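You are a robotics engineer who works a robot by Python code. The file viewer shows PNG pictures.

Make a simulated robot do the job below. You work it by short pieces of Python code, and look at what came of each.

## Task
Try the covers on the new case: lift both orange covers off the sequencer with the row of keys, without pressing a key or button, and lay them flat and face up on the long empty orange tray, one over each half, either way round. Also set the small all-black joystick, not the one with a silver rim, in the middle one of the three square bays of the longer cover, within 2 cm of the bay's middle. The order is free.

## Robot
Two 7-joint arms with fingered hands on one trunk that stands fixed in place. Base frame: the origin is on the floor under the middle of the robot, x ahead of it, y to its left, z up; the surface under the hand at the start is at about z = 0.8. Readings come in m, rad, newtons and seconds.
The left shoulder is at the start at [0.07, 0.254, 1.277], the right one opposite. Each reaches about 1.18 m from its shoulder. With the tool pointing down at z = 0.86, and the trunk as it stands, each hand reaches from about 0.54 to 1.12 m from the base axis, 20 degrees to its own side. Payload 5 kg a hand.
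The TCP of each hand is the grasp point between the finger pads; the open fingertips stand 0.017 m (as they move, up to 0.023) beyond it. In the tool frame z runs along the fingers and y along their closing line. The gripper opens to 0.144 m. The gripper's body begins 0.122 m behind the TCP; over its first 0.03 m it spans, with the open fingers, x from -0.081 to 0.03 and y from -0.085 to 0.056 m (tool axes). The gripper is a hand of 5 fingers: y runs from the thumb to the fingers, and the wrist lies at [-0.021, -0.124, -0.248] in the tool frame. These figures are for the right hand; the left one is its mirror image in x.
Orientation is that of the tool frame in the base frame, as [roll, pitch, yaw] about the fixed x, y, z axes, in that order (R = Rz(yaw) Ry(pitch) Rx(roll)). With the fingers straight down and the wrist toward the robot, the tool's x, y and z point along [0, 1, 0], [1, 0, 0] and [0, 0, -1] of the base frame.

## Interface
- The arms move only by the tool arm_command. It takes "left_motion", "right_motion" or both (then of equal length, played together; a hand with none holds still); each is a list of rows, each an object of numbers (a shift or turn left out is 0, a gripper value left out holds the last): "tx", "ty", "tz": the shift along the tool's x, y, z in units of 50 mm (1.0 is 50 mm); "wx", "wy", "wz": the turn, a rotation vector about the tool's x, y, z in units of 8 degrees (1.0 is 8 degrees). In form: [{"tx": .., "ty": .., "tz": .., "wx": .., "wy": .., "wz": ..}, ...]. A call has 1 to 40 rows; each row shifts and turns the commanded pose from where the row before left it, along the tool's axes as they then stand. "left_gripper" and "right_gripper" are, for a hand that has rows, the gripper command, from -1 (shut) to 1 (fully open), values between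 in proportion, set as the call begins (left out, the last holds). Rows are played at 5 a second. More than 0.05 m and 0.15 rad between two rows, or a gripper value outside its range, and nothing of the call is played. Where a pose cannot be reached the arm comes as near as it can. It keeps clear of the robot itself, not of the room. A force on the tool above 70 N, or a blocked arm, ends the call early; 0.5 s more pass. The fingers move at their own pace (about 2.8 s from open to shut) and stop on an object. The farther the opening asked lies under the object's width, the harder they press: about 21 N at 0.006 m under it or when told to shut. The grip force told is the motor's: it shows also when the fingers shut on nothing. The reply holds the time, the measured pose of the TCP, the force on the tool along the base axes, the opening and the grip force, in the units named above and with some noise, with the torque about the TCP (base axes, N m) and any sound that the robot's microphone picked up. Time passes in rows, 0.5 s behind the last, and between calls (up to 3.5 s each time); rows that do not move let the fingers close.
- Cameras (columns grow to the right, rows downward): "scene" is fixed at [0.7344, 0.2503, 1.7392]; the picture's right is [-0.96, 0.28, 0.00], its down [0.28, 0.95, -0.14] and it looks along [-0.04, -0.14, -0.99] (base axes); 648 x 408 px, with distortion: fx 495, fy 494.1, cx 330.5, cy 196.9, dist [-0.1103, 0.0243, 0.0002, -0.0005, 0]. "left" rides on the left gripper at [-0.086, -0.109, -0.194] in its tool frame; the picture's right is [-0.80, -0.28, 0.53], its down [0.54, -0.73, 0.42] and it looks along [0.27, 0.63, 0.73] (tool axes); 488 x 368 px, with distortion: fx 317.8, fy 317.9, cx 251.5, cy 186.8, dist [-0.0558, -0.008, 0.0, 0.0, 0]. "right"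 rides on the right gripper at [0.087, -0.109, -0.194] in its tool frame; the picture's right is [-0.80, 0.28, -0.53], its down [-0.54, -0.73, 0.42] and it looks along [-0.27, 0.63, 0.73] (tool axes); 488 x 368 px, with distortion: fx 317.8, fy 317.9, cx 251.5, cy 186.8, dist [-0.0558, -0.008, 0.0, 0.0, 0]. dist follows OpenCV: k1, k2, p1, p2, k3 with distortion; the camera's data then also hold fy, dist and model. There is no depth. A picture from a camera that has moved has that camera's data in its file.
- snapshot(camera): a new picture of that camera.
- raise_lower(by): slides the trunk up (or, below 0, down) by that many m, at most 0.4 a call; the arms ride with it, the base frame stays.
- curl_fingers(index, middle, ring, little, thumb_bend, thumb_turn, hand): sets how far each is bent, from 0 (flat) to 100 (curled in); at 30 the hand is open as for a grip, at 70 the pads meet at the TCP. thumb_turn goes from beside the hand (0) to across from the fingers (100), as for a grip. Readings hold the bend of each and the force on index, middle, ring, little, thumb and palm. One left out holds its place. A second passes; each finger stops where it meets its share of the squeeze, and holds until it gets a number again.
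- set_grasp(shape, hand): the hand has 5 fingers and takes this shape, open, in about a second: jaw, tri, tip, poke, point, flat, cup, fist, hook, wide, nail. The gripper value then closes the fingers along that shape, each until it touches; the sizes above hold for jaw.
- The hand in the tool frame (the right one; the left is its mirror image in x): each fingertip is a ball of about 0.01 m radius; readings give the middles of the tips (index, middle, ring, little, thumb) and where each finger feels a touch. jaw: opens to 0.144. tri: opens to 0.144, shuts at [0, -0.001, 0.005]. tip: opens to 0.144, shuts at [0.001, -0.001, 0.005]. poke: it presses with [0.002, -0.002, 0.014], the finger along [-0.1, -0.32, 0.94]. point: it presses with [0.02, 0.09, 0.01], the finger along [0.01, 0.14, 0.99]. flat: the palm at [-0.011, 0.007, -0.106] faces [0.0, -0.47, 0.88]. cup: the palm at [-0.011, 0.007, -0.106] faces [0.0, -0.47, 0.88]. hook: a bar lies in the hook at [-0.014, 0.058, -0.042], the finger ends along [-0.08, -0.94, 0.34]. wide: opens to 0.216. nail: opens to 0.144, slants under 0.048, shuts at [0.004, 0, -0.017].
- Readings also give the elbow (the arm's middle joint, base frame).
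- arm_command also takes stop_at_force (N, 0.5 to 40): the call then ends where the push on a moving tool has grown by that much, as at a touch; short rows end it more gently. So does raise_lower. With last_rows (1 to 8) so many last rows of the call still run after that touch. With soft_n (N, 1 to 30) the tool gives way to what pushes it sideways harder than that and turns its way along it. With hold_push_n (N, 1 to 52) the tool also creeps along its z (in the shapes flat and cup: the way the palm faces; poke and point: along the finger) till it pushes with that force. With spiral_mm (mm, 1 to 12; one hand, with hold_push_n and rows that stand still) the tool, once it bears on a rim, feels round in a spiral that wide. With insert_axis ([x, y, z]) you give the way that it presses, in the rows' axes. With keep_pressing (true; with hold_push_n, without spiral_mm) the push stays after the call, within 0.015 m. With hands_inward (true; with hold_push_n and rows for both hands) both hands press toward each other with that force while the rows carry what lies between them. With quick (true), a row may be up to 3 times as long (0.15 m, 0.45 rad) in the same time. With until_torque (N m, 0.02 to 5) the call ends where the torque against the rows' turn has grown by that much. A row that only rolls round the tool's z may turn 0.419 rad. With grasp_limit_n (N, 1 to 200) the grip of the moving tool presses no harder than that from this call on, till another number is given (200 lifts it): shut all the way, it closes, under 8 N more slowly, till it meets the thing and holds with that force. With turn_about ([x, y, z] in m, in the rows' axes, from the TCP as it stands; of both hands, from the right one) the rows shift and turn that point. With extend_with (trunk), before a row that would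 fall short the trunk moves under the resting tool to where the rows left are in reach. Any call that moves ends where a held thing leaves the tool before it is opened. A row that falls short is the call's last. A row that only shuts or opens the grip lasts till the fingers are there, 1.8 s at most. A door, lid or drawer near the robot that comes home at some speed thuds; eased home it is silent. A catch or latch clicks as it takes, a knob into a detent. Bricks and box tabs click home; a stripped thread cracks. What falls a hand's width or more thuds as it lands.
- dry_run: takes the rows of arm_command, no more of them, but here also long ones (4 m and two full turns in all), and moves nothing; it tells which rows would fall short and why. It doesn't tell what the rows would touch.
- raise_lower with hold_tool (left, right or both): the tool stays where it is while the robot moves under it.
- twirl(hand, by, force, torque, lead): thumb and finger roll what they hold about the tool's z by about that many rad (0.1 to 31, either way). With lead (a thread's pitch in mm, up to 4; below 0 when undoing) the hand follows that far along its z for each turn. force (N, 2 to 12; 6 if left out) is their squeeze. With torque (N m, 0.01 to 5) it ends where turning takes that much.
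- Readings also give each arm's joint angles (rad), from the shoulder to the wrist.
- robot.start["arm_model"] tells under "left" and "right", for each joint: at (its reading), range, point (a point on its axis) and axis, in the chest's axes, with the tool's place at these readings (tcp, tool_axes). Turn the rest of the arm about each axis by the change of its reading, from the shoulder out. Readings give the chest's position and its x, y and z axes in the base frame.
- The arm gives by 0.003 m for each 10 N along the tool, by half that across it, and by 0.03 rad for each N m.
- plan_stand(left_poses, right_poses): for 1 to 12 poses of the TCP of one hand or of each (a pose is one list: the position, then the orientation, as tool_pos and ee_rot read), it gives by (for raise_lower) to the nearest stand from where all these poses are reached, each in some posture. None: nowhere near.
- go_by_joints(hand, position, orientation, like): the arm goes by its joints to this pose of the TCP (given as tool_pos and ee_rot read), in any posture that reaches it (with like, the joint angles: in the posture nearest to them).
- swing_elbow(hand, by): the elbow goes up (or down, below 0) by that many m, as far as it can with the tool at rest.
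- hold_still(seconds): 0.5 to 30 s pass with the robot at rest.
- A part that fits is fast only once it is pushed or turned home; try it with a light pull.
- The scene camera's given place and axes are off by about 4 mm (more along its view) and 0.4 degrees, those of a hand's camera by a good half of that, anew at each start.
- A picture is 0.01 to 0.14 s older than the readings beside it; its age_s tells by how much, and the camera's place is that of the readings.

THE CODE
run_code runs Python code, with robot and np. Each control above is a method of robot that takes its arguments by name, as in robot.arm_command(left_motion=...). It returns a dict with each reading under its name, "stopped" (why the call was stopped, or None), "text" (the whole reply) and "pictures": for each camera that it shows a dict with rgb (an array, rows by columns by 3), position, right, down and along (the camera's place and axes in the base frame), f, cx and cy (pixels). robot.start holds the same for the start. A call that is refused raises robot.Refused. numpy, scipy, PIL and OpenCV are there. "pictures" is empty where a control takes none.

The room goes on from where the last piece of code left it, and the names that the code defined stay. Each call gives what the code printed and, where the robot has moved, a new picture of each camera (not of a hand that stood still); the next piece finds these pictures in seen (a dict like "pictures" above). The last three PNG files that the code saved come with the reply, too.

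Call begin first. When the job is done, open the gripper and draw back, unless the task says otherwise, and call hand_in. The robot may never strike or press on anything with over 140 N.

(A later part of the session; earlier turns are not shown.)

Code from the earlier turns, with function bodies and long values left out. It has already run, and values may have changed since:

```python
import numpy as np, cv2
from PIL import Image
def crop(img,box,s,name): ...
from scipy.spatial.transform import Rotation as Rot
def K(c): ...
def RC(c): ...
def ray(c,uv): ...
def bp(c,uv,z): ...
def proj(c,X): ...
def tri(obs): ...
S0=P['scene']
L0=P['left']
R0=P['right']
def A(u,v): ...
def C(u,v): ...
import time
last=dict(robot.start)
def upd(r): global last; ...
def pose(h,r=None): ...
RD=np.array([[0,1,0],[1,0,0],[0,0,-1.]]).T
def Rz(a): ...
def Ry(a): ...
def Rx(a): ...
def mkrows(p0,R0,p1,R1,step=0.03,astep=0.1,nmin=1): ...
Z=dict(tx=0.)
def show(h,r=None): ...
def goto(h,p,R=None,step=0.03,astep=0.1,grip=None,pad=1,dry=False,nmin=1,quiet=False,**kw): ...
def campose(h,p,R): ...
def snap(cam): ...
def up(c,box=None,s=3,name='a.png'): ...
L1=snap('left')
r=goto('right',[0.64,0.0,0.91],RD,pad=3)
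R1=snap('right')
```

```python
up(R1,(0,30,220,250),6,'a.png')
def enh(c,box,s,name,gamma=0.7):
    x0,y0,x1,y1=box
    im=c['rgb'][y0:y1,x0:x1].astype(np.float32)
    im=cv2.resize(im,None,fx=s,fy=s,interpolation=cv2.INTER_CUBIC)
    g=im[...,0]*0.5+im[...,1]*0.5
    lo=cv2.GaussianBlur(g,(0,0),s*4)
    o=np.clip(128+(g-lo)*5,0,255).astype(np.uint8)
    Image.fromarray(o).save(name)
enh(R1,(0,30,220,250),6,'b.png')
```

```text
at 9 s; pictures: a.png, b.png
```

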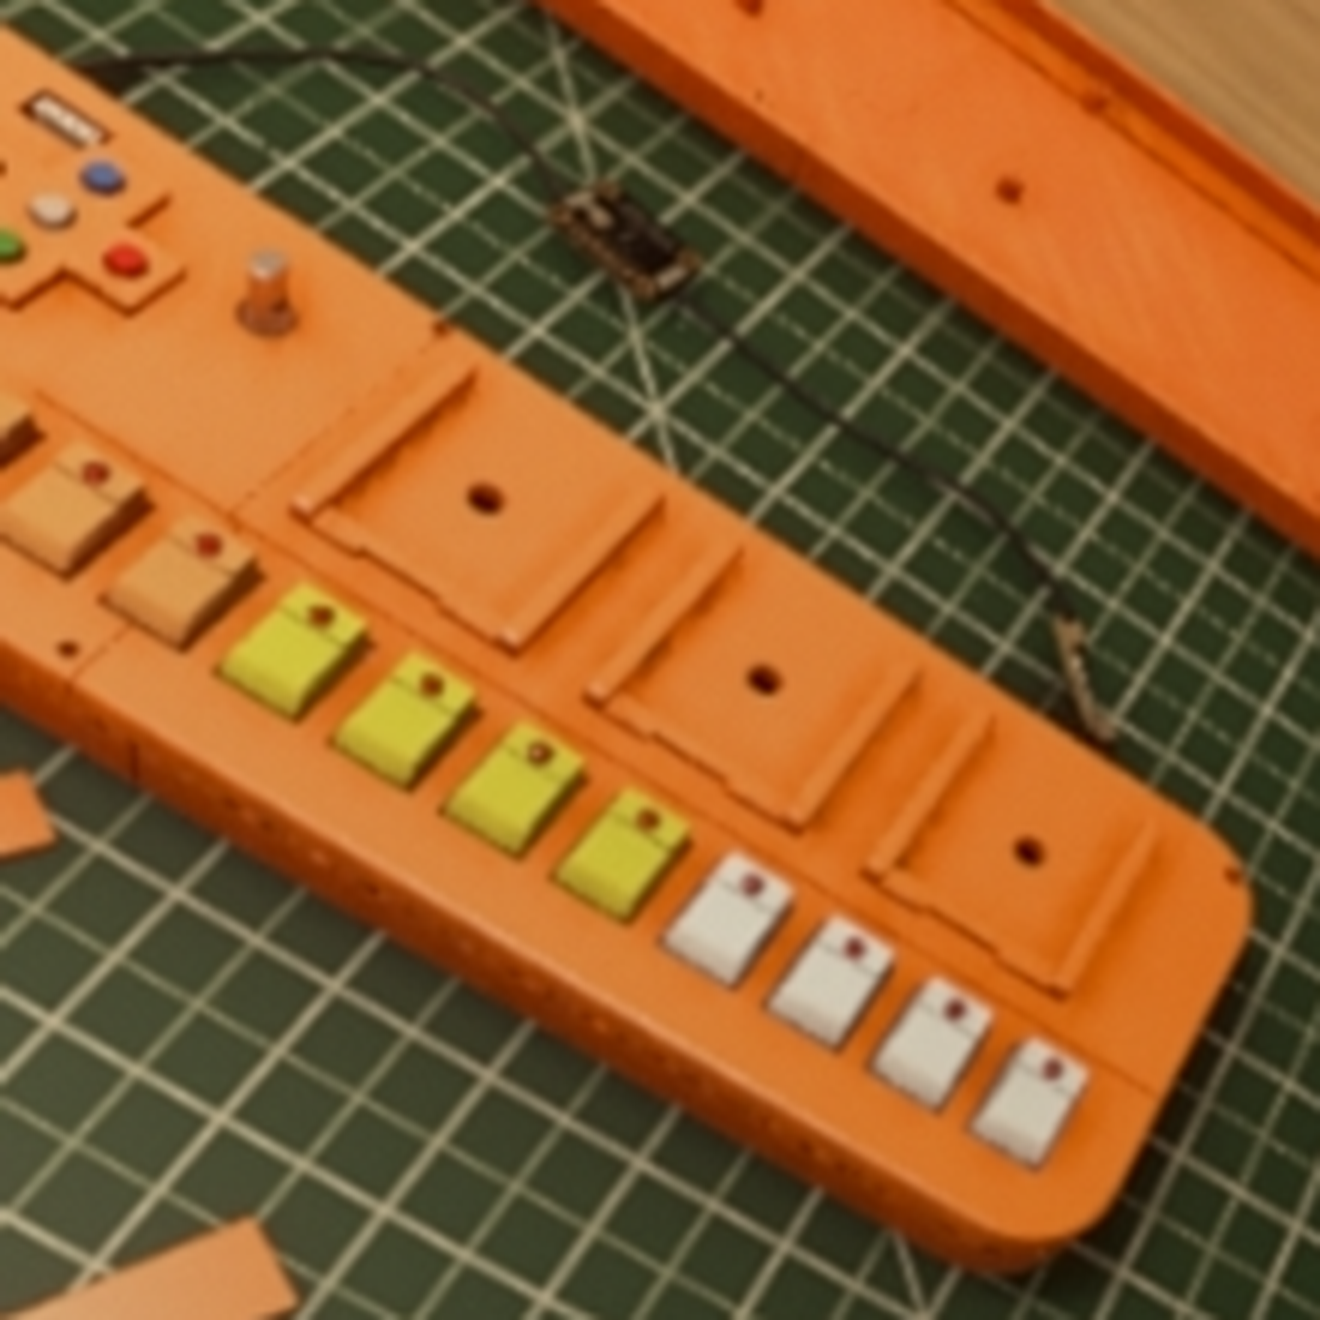

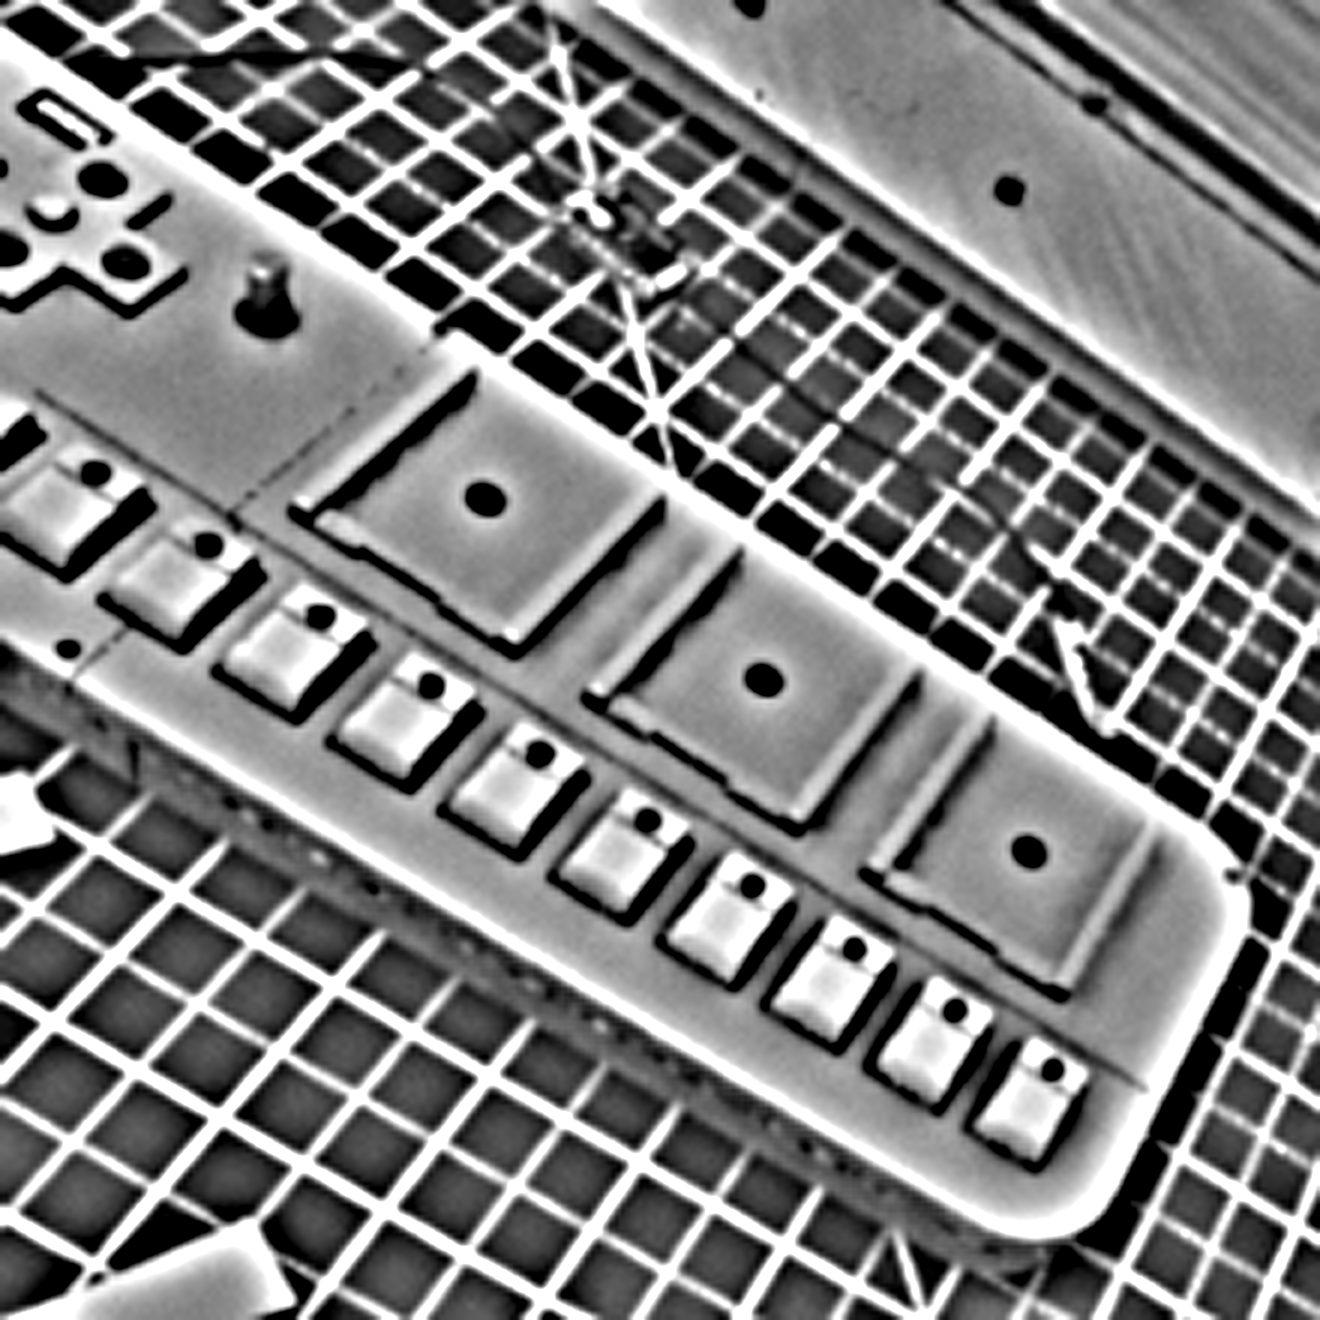

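```python
def A6(u,v,x0=0,y0=30,s=6): return (x0+(u+.5)/s-.5,y0+(v+.5)/s-.5)
def B7(u,v): return (270+(u+.5)/7-.5,140+(v+.5)/7-.5)
def L6(u,v): return A6(u,v,270,60)
print('bay3',tri([(S0,B7(388,638)),(R1,A6(485,498)),(L1,L6(944,296))]))
print('bay2',tri([(S0,B7(336,457)),(R1,A6(764,680)),(L1,L6(1234,106))]))
print('bay1',tri([(S0,B7(284,274)),(R1,A6(1029,852))]))
print('screw',tri([(S0,B7(630,667)),(R1,A6(68,649)),(L1,L6(1047,640))]))
print('screw',tri([(S0,B7(327,750)),(R1,A6(440,327)),(L1,L6(727,298))]))
print('screw',tri([(S0,B7(183,178)),(R1,A6(1232,875))]))
print('red',tri([(S0,B7(459,860)),(R1,A6(125,258)),(L1,L6(610,512))]))
print('knob',tri([(S0,B7(411,804)),(R1,A6(268,264)),(L1,L6(667,388))]))
Rp=Ry(-55)@RD
print(Rp)
r=goto('right',[0.64,-0.02,0.96],Rp,dry=True)
print(last['right_elbow'],last['chest position'])
```

```text
bay3 (array([0.726 , 0.1789, 0.8225]), [array([-0.9, -1.6]), array([-1.2, -2.7]), array([0.2, 2.6])])
bay2 (array([0.7256, 0.1278, 0.823 ]), [array([-0.8, -2.1]), array([-1.6, -3.1]), array([0.1, 2.9])])
bay1 (array([0.7256, 0.0761, 0.8181]), [array([-0.8, -1.6]), array([-3.1, -1. ])])
screw (array([0.6663, 0.204 , 0.8203]), [array([-0.8, -1.7]), array([-0.9, -2.5]), array([-0.6,  3. ])])
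screw (array([0.7498, 0.2034, 0.8232]), [array([-0.9, -1.4]), array([-1. , -2.6]), array([0.5, 2.5])])
screw (array([0.7443, 0.0432, 0.8205]), [array([-0.7, -1.8]), array([-3. , -1.2])])
red (array([0.7246, 0.2411, 0.8253]), [array([-0.9, -1.2]), array([-1. , -2.2]), array([0.2, 2.3])])
knob (array([0.7327, 0.2232, 0.834 ]), [array([-1. , -1.6]), array([-1.2, -2.7]), array([0.1, 2.7])])
[[ 0.      0.5736  0.8192]
 [ 1.      0.      0.    ]
 [ 0.      0.8192 -0.5736]]
every row is in reach
right fingertips at the last pose, as now bent (base frame): [[0.692, -0.011, 1.024], [0.694, -0.036, 1.024], [0.689, -0.059, 1.028], [0.665, -0.081, 1.041], [0.597, -0.02, 0.89]]
[0.4362, -0.4362, 1.0502] [0.0057, 0.0027, 1.2767]
at 9 s; pictures: scene
```

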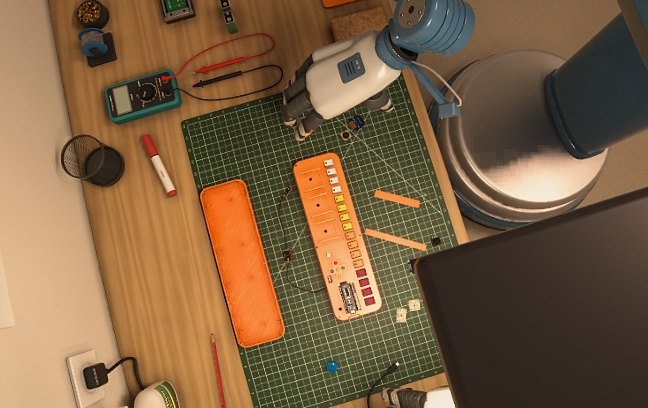

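```python
goto('right',[0.64,-0.02,0.98],RD,pad=0)
goto('right',[0.64,-0.02,0.98],Rp,pad=3)
print(last['right_elbow'],last['chest position'])
R2=snap('right'); print(R2['position'])
```

```text
right pos [ 0.6424 -0.0204  0.983 ] rot [-3.14  -0.002  1.569] F [0.3, -0.2, 0.0] T [-0.01, 0.03, -0.02] open 0.1437 gf 0.0 ff [0.1, 0.0, 0.0, 0.0, 0.0, 0.0] stop None t 10.2
right pos [ 0.6399 -0.0196  0.9773] rot [ 2.178 -0.001  1.574] F [0.5, 0.9, 0.1] T [-0.01, -0.02, 0.03] open 0.1437 gf 0.0 ff [0.1, 0.0, 0.1, 0.0, 0.1, 0.0] stop None t 12.9
[0.4056, -0.4716, 1.0319] [0.0053, 0.0026, 1.2766]
[0.4166 0.0647 0.9994]
at 13 s; pictures: scene, right
```

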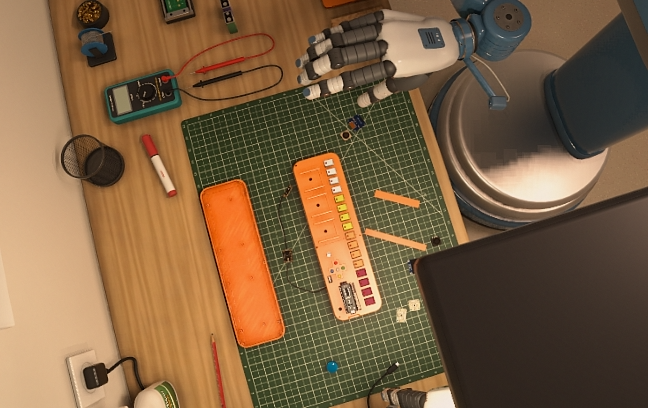

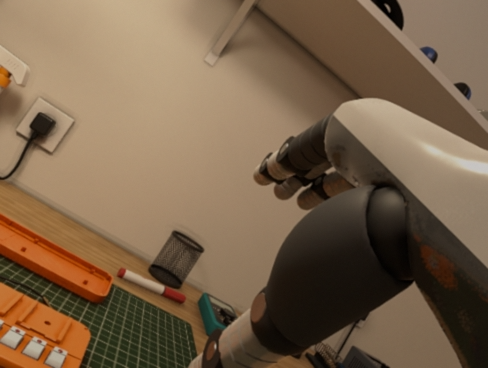

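```python
goto('right',[0.63,0.0,0.915],Ry(-58)@RD,step=0.02,pad=3)
print(last['right_elbow'],last['chest position'])
def avg(cam,n=6):
    cs=[snap(cam) for i in range(n)]
    c=dict(cs[-1]); c['rgb']=np.mean([x['rgb'].astype(float) for x in cs],0).round().astype(np.uint8)
    for k in ['position','right','down','along']: c[k]=np.mean([x[k] for x in cs],0)
    return c
R3=avg('right'); print(R3['position'])
up(R3,(0,190,180,368),7,'a.png')
```

```text
right pos [ 0.6296 -0.0011  0.9145] rot [2.129 0.    1.568] F [-0.9, -0.2, 0.0] T [0.02, 0.01, 0.0] open 0.1437 gf 0.0 ff [0.1, 0.0, 0.0, 0.1, 0.0, 0.0] stop None t 14.4
[0.3917, -0.4506, 0.998] [0.0057, 0.0031, 1.2768]
[0.4073 0.0863 0.9261]
at 14 s; pictures: scene, right, a.png
```

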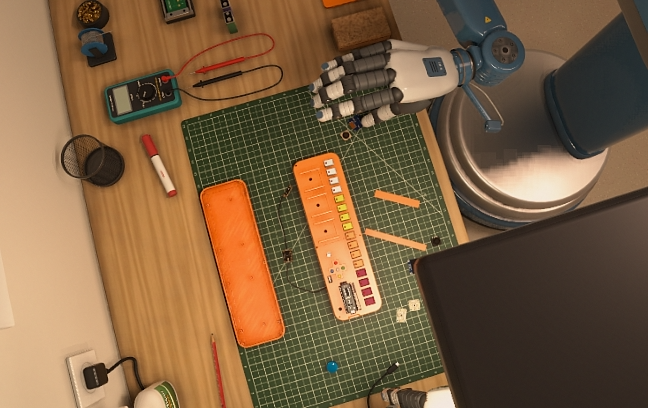

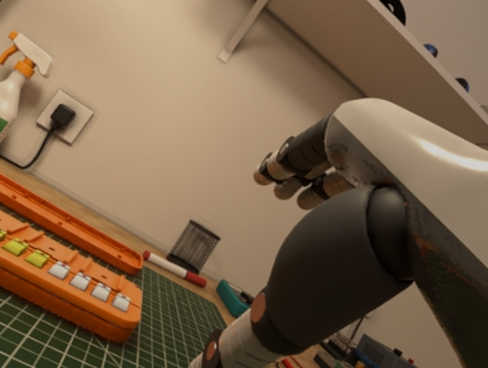

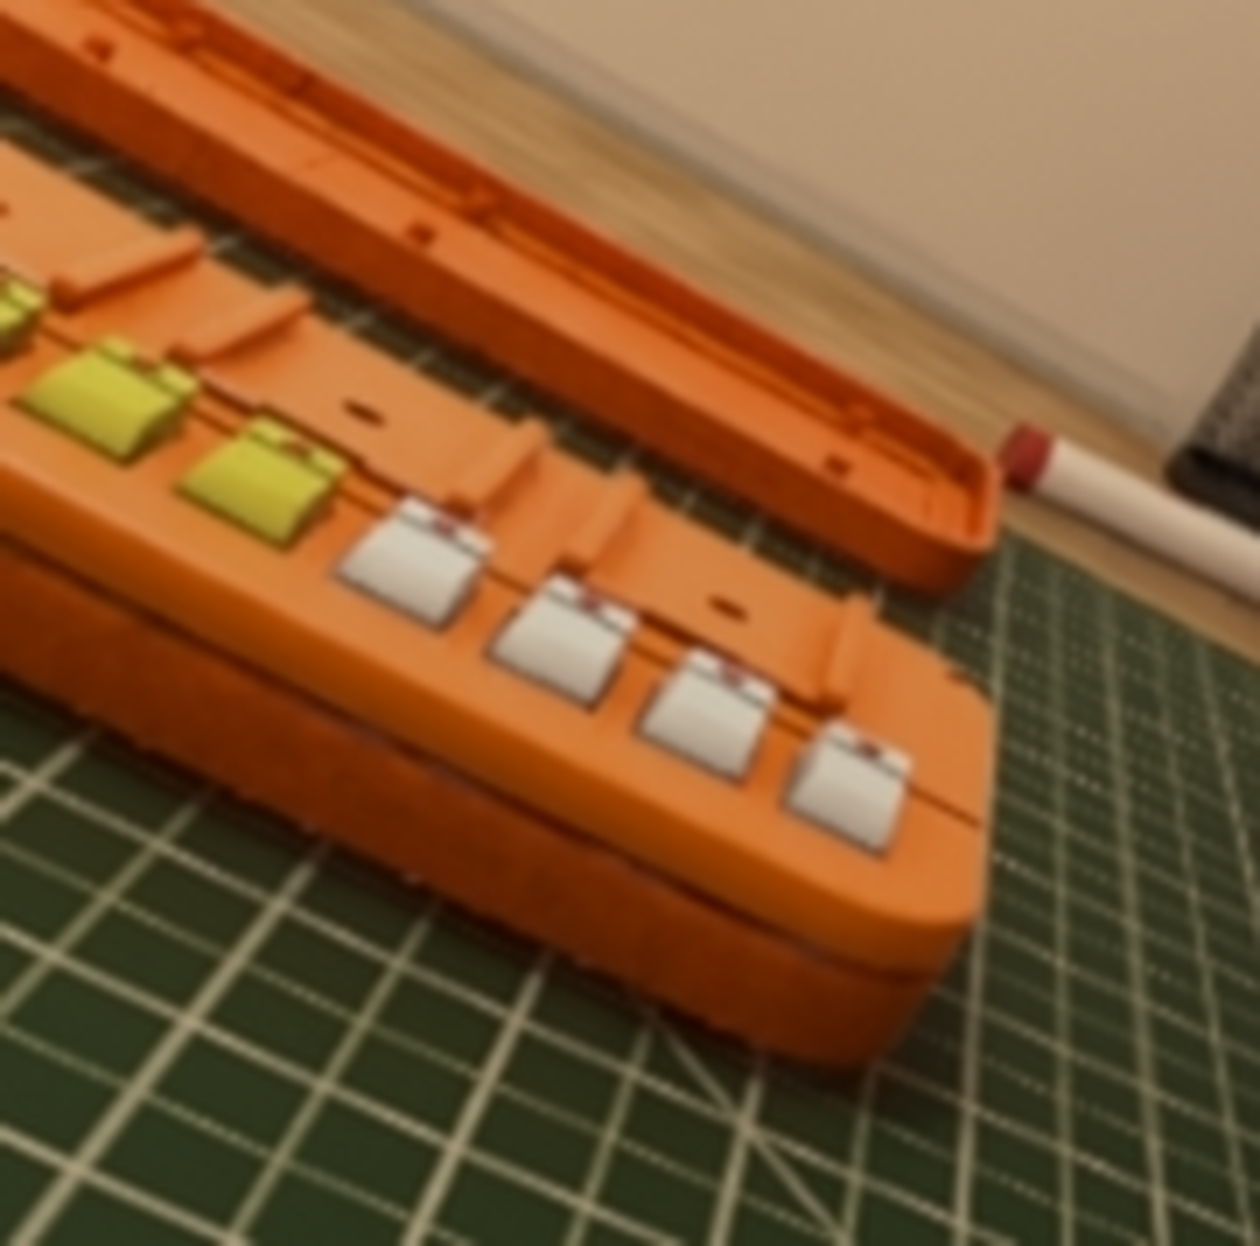

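```python
from PIL import ImageDraw
def rect(c,o,eu,ev,nu,nv,res):
    # image u along eu, v along ev
    U,V=np.meshgrid(np.arange(nu)*res,np.arange(nv)*res)
    X=np.array(o)+U[...,None]*np.array(eu)+V[...,None]*np.array(ev)
    Xc=(X-c['position'])@RC(c).T
    x=Xc[...,0]/Xc[...,2];y=Xc[...,1]/Xc[...,2];r2=x*x+y*y;d=c['dist']
    k=1+d[0]*r2+d[1]*r2*r2
    xd=x*k+2*d[2]*x*y+d[3]*(r2+2*x*x);yd=y*k+d[2]*(r2+2*y*y)+2*d[3]*x*y
    u=c['f']*xd+c['cx'];v=c['fy']*yd+c['cy']
    bad=(Xc[...,2]<=0)|(r2>1.5);u[bad]=-10
    return cv2.remap(c['rgb'],u.astype(np.float32),v.astype(np.float32),cv2.INTER_CUBIC)
def top(c,z,xr,yr,res=0.0004,grid=0.01,name=None,marks=None):
    # x up, y left
    nu=int((yr[1]-yr[0])/res);nv=int((xr[1]-xr[0])/res)
    im=Image.fromarray(rect(c,[xr[1],yr[1],z],[0,-1,0],[-1,0,0],nu,nv,res));d=ImageDraw.Draw(im)
    if grid:
        for x in np.arange(np.ceil(xr[0]/grid)*grid,xr[1],grid):
            v=(xr[1]-x)/res; d.line([(0,v),(8,v)],fill='cyan'); d.text((10,v-5),'%.0f'%(x*1000),fill='cyan')
            for y in np.arange(np.ceil(yr[0]/grid)*grid,yr[1],grid):
                u=(yr[1]-y)/res; d.ellipse([u-1,v-1,u+1,v+1],fill='cyan')
        for y in np.arange(np.ceil(yr[0]/grid)*grid,yr[1],grid):
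            u=(yr[1]-y)/res; d.line([(u,0),(u,8)],fill='cyan'); d.text((u-8,10),'%.0f'%(y*1000),fill='cyan')
    if marks is not None:
        for m in marks:
            pts=[((yr[1]-p[1])/res,(xr[1]-p[0])/res) for p in m]
            if len(pts)==1:
                u,v=pts[0]; d.line([(u-6,v),(u+6,v)],fill='blue');d.line([(u,v-6),(u,v+6)],fill='blue')
            else: d.line(pts,fill='blue')
    if name: im.save(name)
    return im
def side(c,x,yr,zr,res=0.0002,name=None,grid=0.005):
    nu=int((yr[1]-yr[0])/res);nv=int((zr[1]-zr[0])/res)
    im=Image.fromarray(rect(c,[x,yr[1],zr[1]],[0,-1,0],[0,0,-1],nu,nv,res));d=ImageDraw.Draw(im)
    for z in np.arange(np.ceil(zr[0]/grid)*grid,zr[1],grid):
        v=(zr[1]-z)/res; d.text((10,v-5),'%.0f'%(z*1000),fill='cyan')
        for y in np.arange(np.ceil(yr[0]/.01)*.01,yr[1],.01):
            u=(yr[1]-y)/res; d.ellipse([u-1,v-1,u+1,v+1],fill='cyan')
    for y in np.arange(np.ceil(yr[0]/.01)*.01,yr[1],.01):
        u=(yr[1]-y)/res; d.text((u-8,2),'%.0f'%(y*1000),fill='cyan')
    if name: im.save(name)
    return im
def vstack(ims,name):
    W=max(i.width for i in ims);H=sum(i.height for i in ims);o=Image.new('RGB',(W,H));y=0
    for i in ims: o.paste(i,(0,y));y+=i.height
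    o.save(name)
def hstack(ims,name):
    W=sum(i.width for i in ims);H=max(i.height for i in ims);o=Image.new('RGB',(W,H));x=0
    for i in ims: o.paste(i,(x,0));x+=i.width
    o.save(name)
side(R3,0.663,(0.02,0.16),(0.785,0.84),0.00012,'a.png')
top(S0,0.802,(0.45,0.97),(-0.15,0.5),0.0005,0.05,'b.png')
top(R1,0.802,(0.45,0.97),(-0.15,0.5),0.0005,0.05,'c.png')
```

```text
at 14 s; pictures: a.png, b.png, c.png
```

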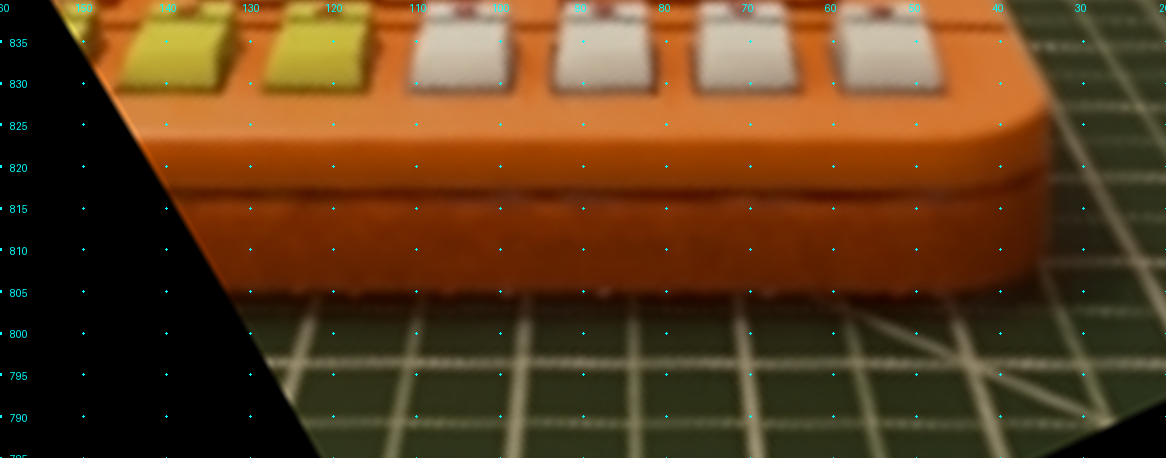

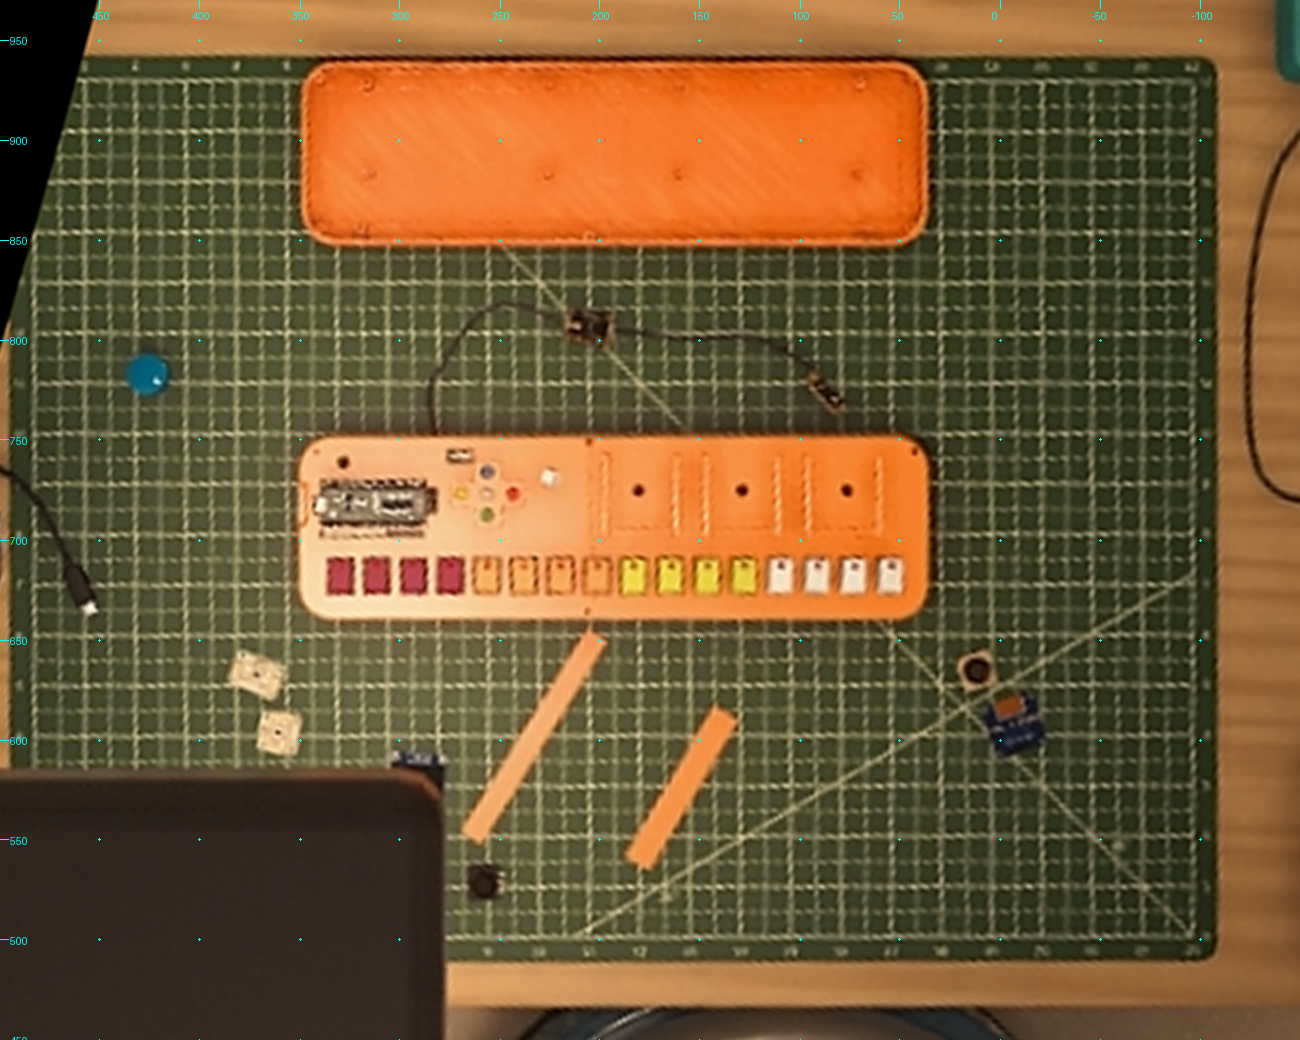

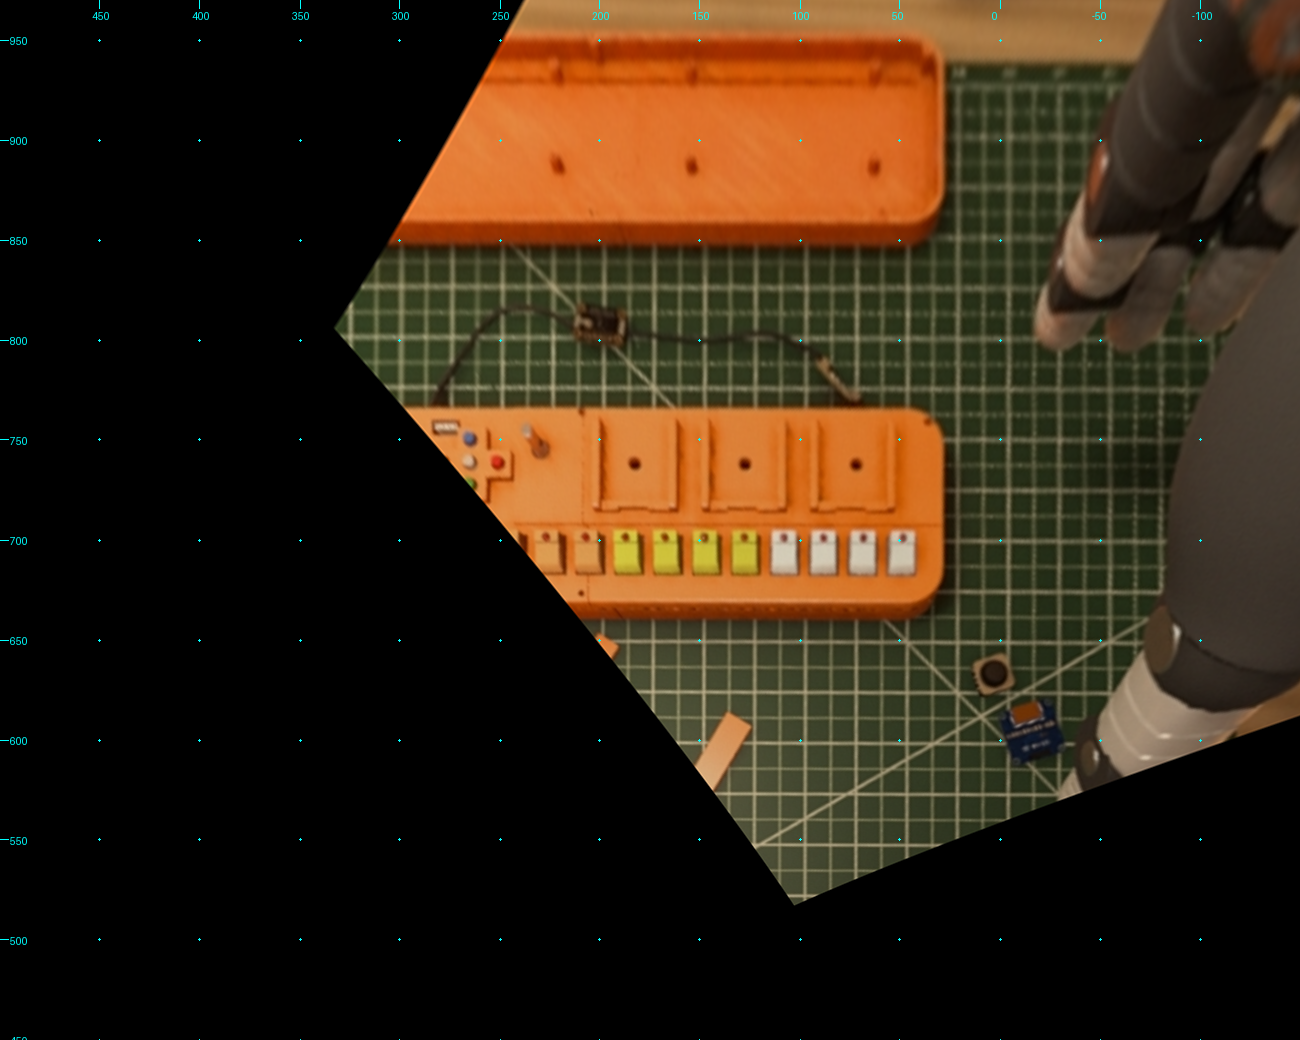

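```python
L2=avg('left',4)
goto('right',[0.63,0.0,0.98],Ry(-58)@RD,pad=0,quiet=True)
goto('right',[0.62,0.10,0.95],Ry(-25)@RD,pad=4); R4=avg('right',4)
goto('right',[0.56,0.17,0.90],RD,pad=4); R5=avg('right',4)
goto('right',[0.72,0.16,0.93],Ry(10)@RD,pad=4); R6=avg('right',4)
goto('right',[0.76,0.12,0.93],Rz(45)@RD,pad=4); R7=avg('right',4)
vstack([Image.fromarray(np.hstack([R4['rgb'],R5['rgb']])),Image.fromarray(np.hstack([R6['rgb'],R7['rgb']]))],'a.png')
```

```text
right pos [0.6167 0.0988 0.9489] rot [ 2.706 -0.001  1.572] F [-0.4, -0.2, 0.0] T [-0.01, -0.01, 0.0] open 0.1438 gf 0.1 ff [0.1, 0.0, 0.0, 0.0, 0.0, 0.1] stop None t 18.2
right pos [0.5616 0.168  0.9019] rot [3.138 0.008 1.569] F [0.0, 0.1, -0.3] T [0.02, -0.04, 0.0] open 0.1438 gf 0.1 ff [0.1, 0.0, 0.1, 0.0, 0.1, 0.0] stop None t 20.1
right pos [0.7195 0.1607 0.9281] rot [-2.962 -0.004  1.575] F [-0.7, -0.7, -1.0] T [-0.03, 0.01, -0.01] open 0.1438 gf 0.1 ff [0.0, 0.1, 0.0, 0.0, 0.0, 0.1] stop None t 22.2
right pos [0.7623 0.1219 0.9302] rot [3.137 0.002 2.356] F [-0.4, 0.2, -0.4] T [0.02, -0.01, 0.02] open 0.1438 gf 0.1 ff [0.0, 0.0, 0.0, 0.1, 0.1, 0.0] stop None t 24.9
at 25 s; pictures: scene, right, a.png
```

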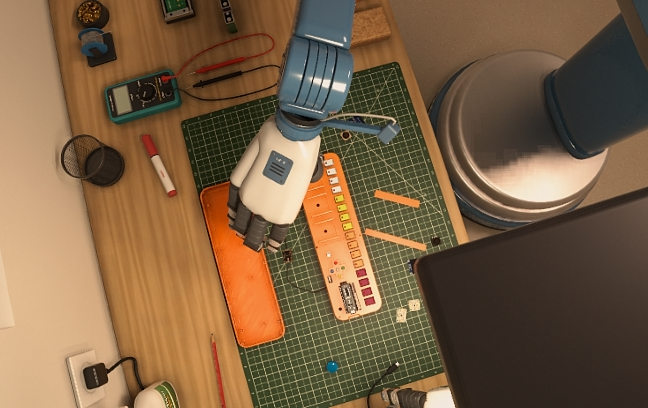

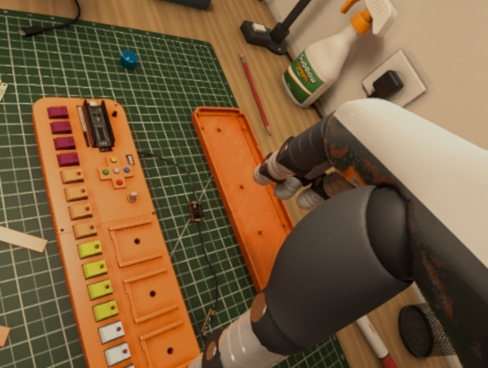

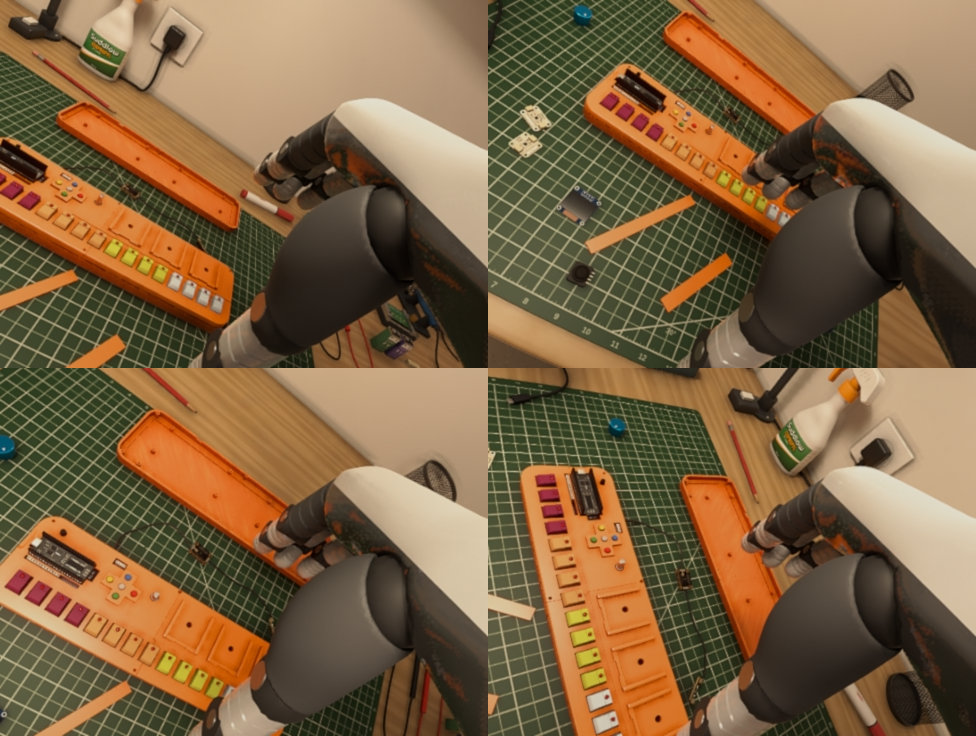

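```python
goto('right',[0.86,0.16,0.92],Rz(80)@RD,dry=True)
goto('right',[0.86,0.16,0.92],Rz(80)@RD,pad=4); R8=avg('right',4)
print(R8['position'],last['right_elbow'],last['right_joint angles'])
up(R8,(0,0,300,368),4,'a.png')
up(R5,(60,240,130,310),12,'b.png')
```

```text
every row is in reach
right fingertips at the last pose, as now bent (base frame): [[0.864, 0.241, 0.915], [0.889, 0.237, 0.914], [0.911, 0.234, 0.92], [0.933, 0.227, 0.947], [0.844, 0.078, 0.917]]
right pos [0.8577 0.159  0.92  ] rot [ 3.139 -0.004  2.965] F [0.4, -0.1, 0.5] T [0.04, 0.02, -0.04] open 0.1438 gf 0.0 ff [0.1, 0.1, 0.0, 0.1, 0.1, 0.0] stop None t 27.8
[0.7538 0.0651 1.1142] [0.519, -0.246, 1.1359] [1.234, 0.051, -1.11, 0.925, 1.433, -1.175, -0.689]
at 28 s; pictures: scene, right, a.png, b.png
```

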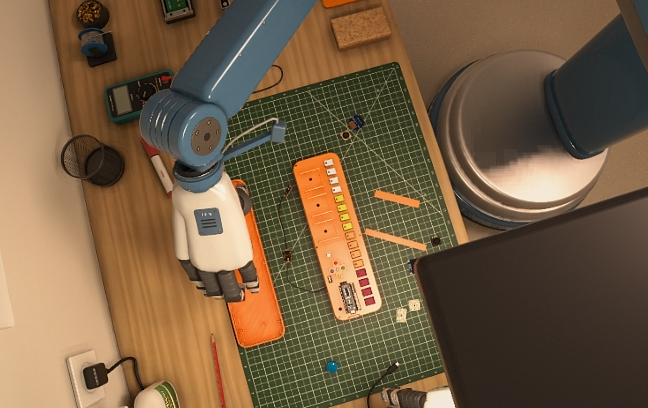

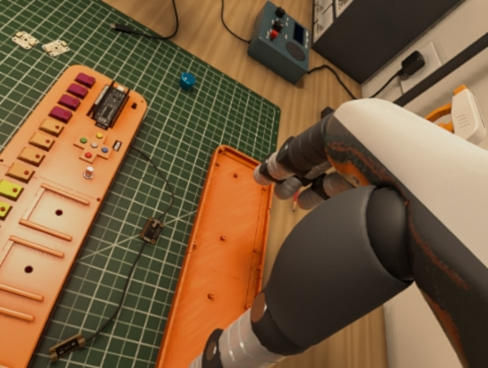

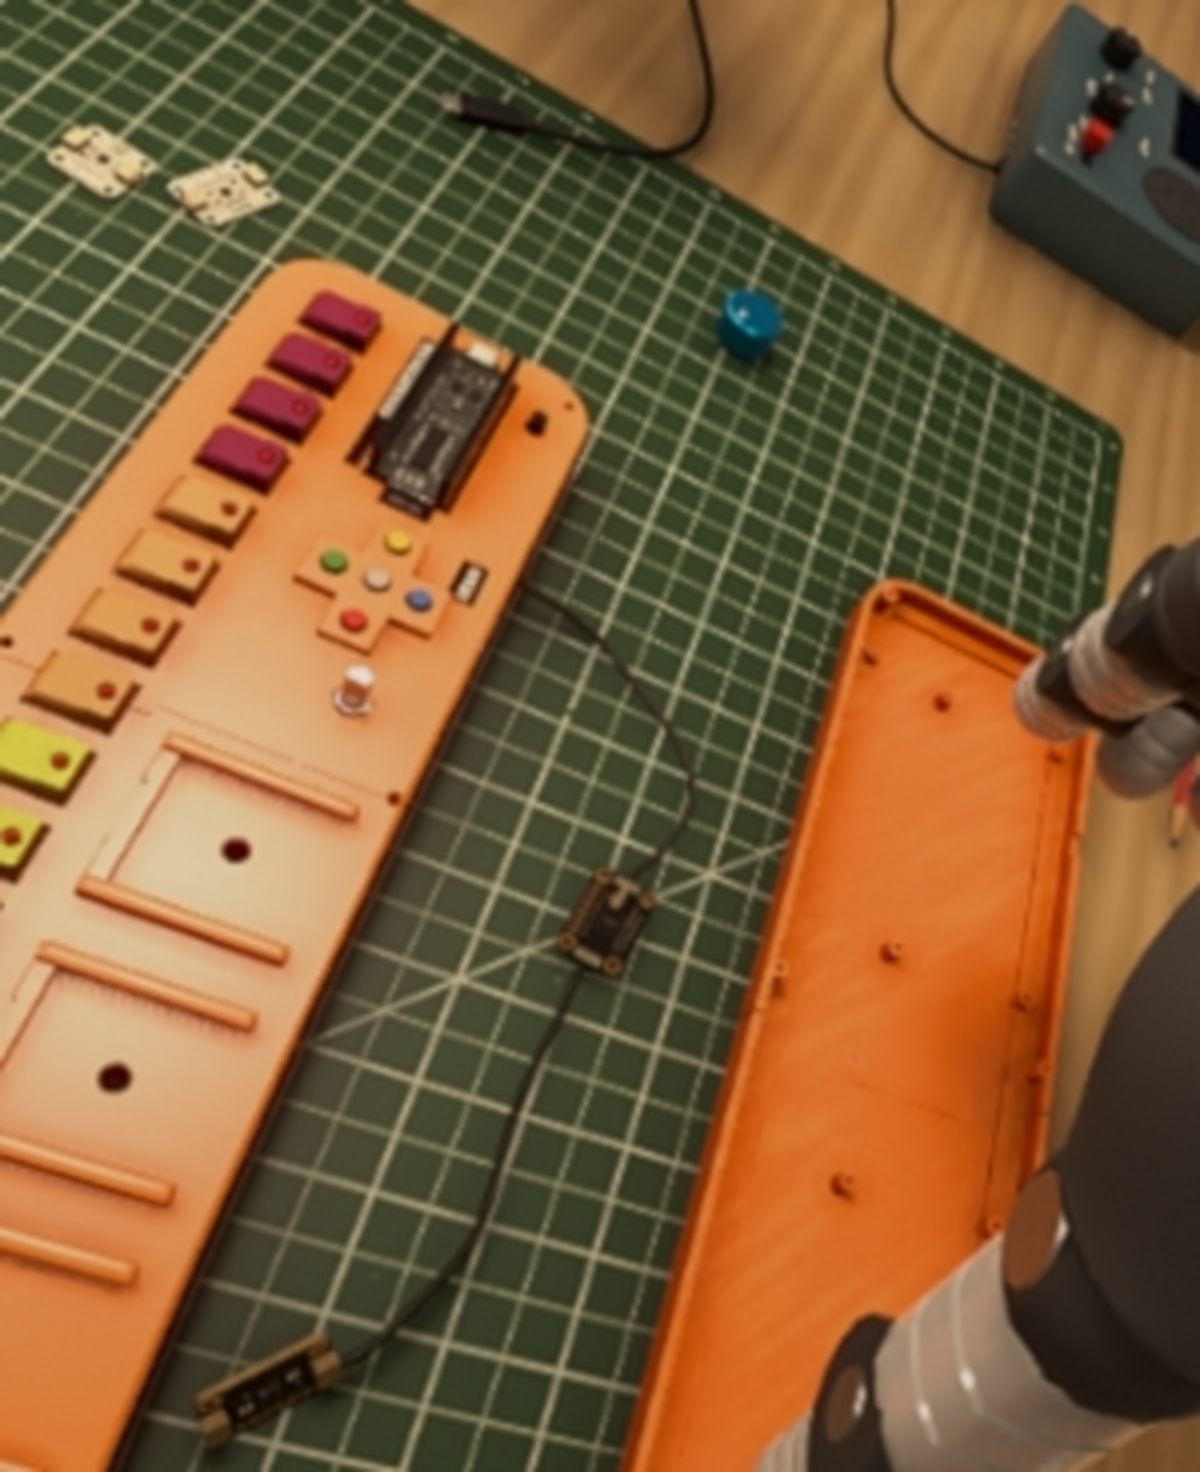

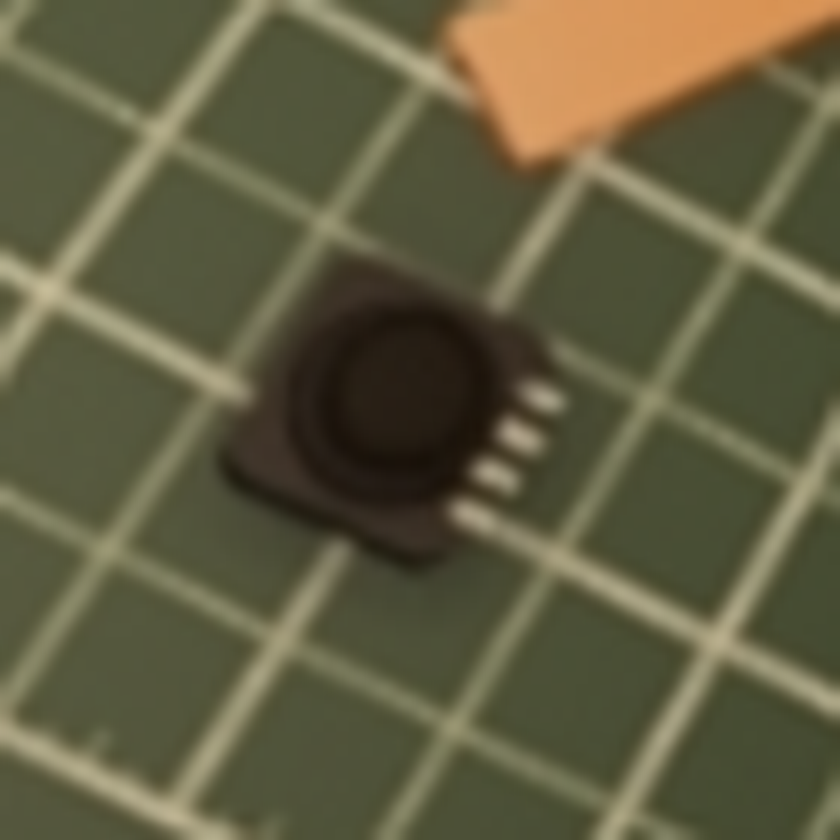

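```python
from scipy.optimize import least_squares
S1=avg('scene',6)
views=[('scene',S0),('scene',S1)]+[('right',c) for c in (R0,R1,R3,R4,R5,R6,R7,R8)]+[('left',c) for c in (L0,L1,L2)]
CAL={k:np.zeros(6) for k in ('scene','right','left')}
def corr(c,p):
    o=dict(c);M=RC(c); 
    U,_,Vt=np.linalg.svd(M);M=U@Vt
    o['position']=c['position']+M.T@p[:3]
    M2=Rot.from_rotvec(p[3:]).as_matrix()@M
    o['right'],o['down'],o['along']=M2
    return o
# mat: origin x0,y0 (a major crossing), yaw, z, pitch
MAT=np.array([0.6255,0.0495,0.0,0.803,0.0252])
def matpt(m,ij):
    c,s=np.cos(m[2]),np.sin(m[2]);ij=np.array(ij,float).reshape(-1,2)*m[4]
    return np.c_[m[0]+c*ij[:,0]-s*ij[:,1],m[1]+s*ij[:,0]+c*ij[:,1],np.full(len(ij),m[3])]
def gridobs(c,m):
    n=32;res=m[4]/n;out=[]
    cs,sn=np.cos(m[2]),np.sin(m[2]);eu=np.array([cs,sn,0]);ev=np.array([-sn,cs,0])
    i0,i1,j0,j1=-5,12,-6,17
    o=matpt(m,[(i0,j0)])[0]
    im=rect(c,o,eu,ev,(i1-i0)*n+1,(j1-j0)*n+1,res).astype(float)
    r,g,b=im[...,0],im[...,1],im[...,2]
    ok=(g>r*0.86)&(g>15)
    gr=g>r*1.03
    t=np.arange(-n//2-8,n//2+8+1)
    w=np.clip((n//2+8-np.abs(t))/16,0,1)
    for i in range(i0+1,i1):
        for j in range(j0+1,j1):
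            a=(i-i0)*n;bb=(j-j0)*n
            sl=(slice(bb+t[0],bb+t[-1]+1),slice(a+t[0],a+t[-1]+1))
            if ok[sl].mean()<0.995 or gr[sl].mean()<0.25: continue
            p=g[sl]**2.0;W=np.outer(w,w);p=p/np.average(p,weights=W)-1
            d=[];good=True
            for ax in (0,1):
                pr=(p*W).sum(ax)/W.sum()
                f2=(pr*np.exp(2j*np.pi*t*2/n)).sum();f1=(pr*np.exp(2j*np.pi*t/n)).sum()
                d2=np.angle(f2)/(2*np.pi)*0.5;d1=np.angle(f1)/(2*np.pi)
                if abs(f2)<0.08 or abs(d1-d2)>0.2: good=False
                d.append(d2)
            if good:
                X=matpt(m,[(i+d[0],j+d[1])]);out.append((i,j,*proj(c,X)))
    return np.array(out).reshape(-1,4)
def calib(views,iters=3):
    global MAT
    names=['scene','right','left']
    for it in range(iters):
        obs=[gridobs(corr(c,CAL[k]),MAT) for k,c in views]
        def f(x):
            m=x[:5];res=[]
            for n,((k,c),o) in enumerate(zip(views,obs)):
                p=x[5+6*names.index(k):11+6*names.index(k)]
                e=x[23+6*n:29+6*n]
                res.append(e/np.array([.0003]*3+[.0015]*3)/(0.05 if k=='scene' else 1))
                if len(o)==0: continue
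                cc=corr(c,p+e)
                res.append(((proj(cc,matpt(m,o[:,:2])).reshape(-1,2)-o[:,2:])/0.3).ravel())
            for i,k in enumerate(names):
                s=(np.array([.004,.004,.008,.007,.007,.007]) if k=='scene' else np.array([.0025,.0025,.004,.004,.004,.004]))
                res.append(x[5+6*i:11+6*i]/s)
            return np.concatenate(res)
        x0=np.r_[MAT,CAL['scene'],CAL['right'],CAL['left'],np.zeros(6*len(views))]
        s=least_squares(f,x0,loss='soft_l1',x_scale=0.001,max_nfev=30)
        MAT=s.x[:5]
        for i,k in enumerate(names): CAL[k]=s.x[5+6*i:11+6*i]
        print([len(o) for o in obs],'rms',np.sqrt(np.mean(s.fun**2)),np.median(abs(s.fun)));print(MAT*1000,CAL)
    return s.x[23:].reshape(-1,6)
t0=time.time()
E=calib(views);print(E*1000,time.time()-t0)
```

```text
[102, 78, 30, 32, 4, 24, 39, 29, 39, 51, 65, 33, 64] rms 0.4769749440005351 0.1283066347962129
[624.3758  46.767    0.5935 803.674   25.44  ] {'scene': array([ 0.0015, -0.0021, -0.0108, -0.0057,  0.0012,  0.    ]), 'right': array([ 0.0008, -0.0008, -0.0018, -0.0041, -0.0003,  0.0001]), 'left': array([ 0.001 ,  0.    , -0.0013,  0.0009, -0.0034, -0.0003])}
[101, 76, 30, 33, 4, 22, 37, 22, 39, 48, 63, 25, 60] rms 0.2714749250871898 0.12091210946091262
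[624.4468  46.8554   0.819  803.8858  25.4303] {'scene': array([ 0.0016, -0.0024, -0.0106, -0.0054,  0.0013,  0.0003]), 'right': array([ 0.0008, -0.0009, -0.0016, -0.0043, -0.0002,  0.0002]), 'left': array([ 0.0011,  0.    , -0.0013,  0.0009, -0.003 , -0.0002])}
[101, 77, 30, 33, 4, 22, 35, 22, 39, 48, 63, 25, 60] rms 0.269217070502973 0.12188211899020493
[624.4394  46.8539   0.7622 803.8746  25.4329] {'scene': array([ 0.0016, -0.0024, -0.0107, -0.0053,  0.0012,  0.0002]), 'right': array([ 0.0009, -0.0009, -0.0017, -0.0042, -0.0002,  0.0002]), 'left': array([ 0.0011,  0.    , -0.0013,  0.0009, -0.0031, -0.0002])}
[[-0.0001 -0.0001 -0.0001 -0.0021  0.0037  0.0009]
 [ 0.0001  0.0001  0.0001  0.0016 -0.0036 -0.0009]
 [ 0.0053 -0.0962  0.0544 -1.5018 -0.3313 -0.4933]
 [ 0.1685  0.2048 -0.436   0.5645 -0.4804  1.6343]
 [-0.193   0.004  -0.0429  0.317   2.2168 -0.6337]
 [ 0.1917  0.0235  0.0129  0.4494 -2.2913 -1.2085]
 [-0.2161 -0.1534  0.6089 -0.6247  0.0778 -0.2015]
 [ 0.0827  0.0187 -0.0703 -0.3715 -0.2175  0.2008]
 [ 0.0189 -0.0406 -0.2403 -0.8629  0.3334 -0.0213]
 [-0.0643  0.0414  0.2718  1.5263  0.6319  1.1886]
 [-0.1717 -0.0061  0.2514  0.2604  0.9829 -0.3531]
 [ 0.0611  0.1478 -0.5361  0.7081 -1.002  -0.7968]
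 [ 0.1104 -0.1387  0.0636 -0.9089 -0.3389  1.3878]] 19.74660611152649
at 28 s; pictures: none, as the robot has not moved
```

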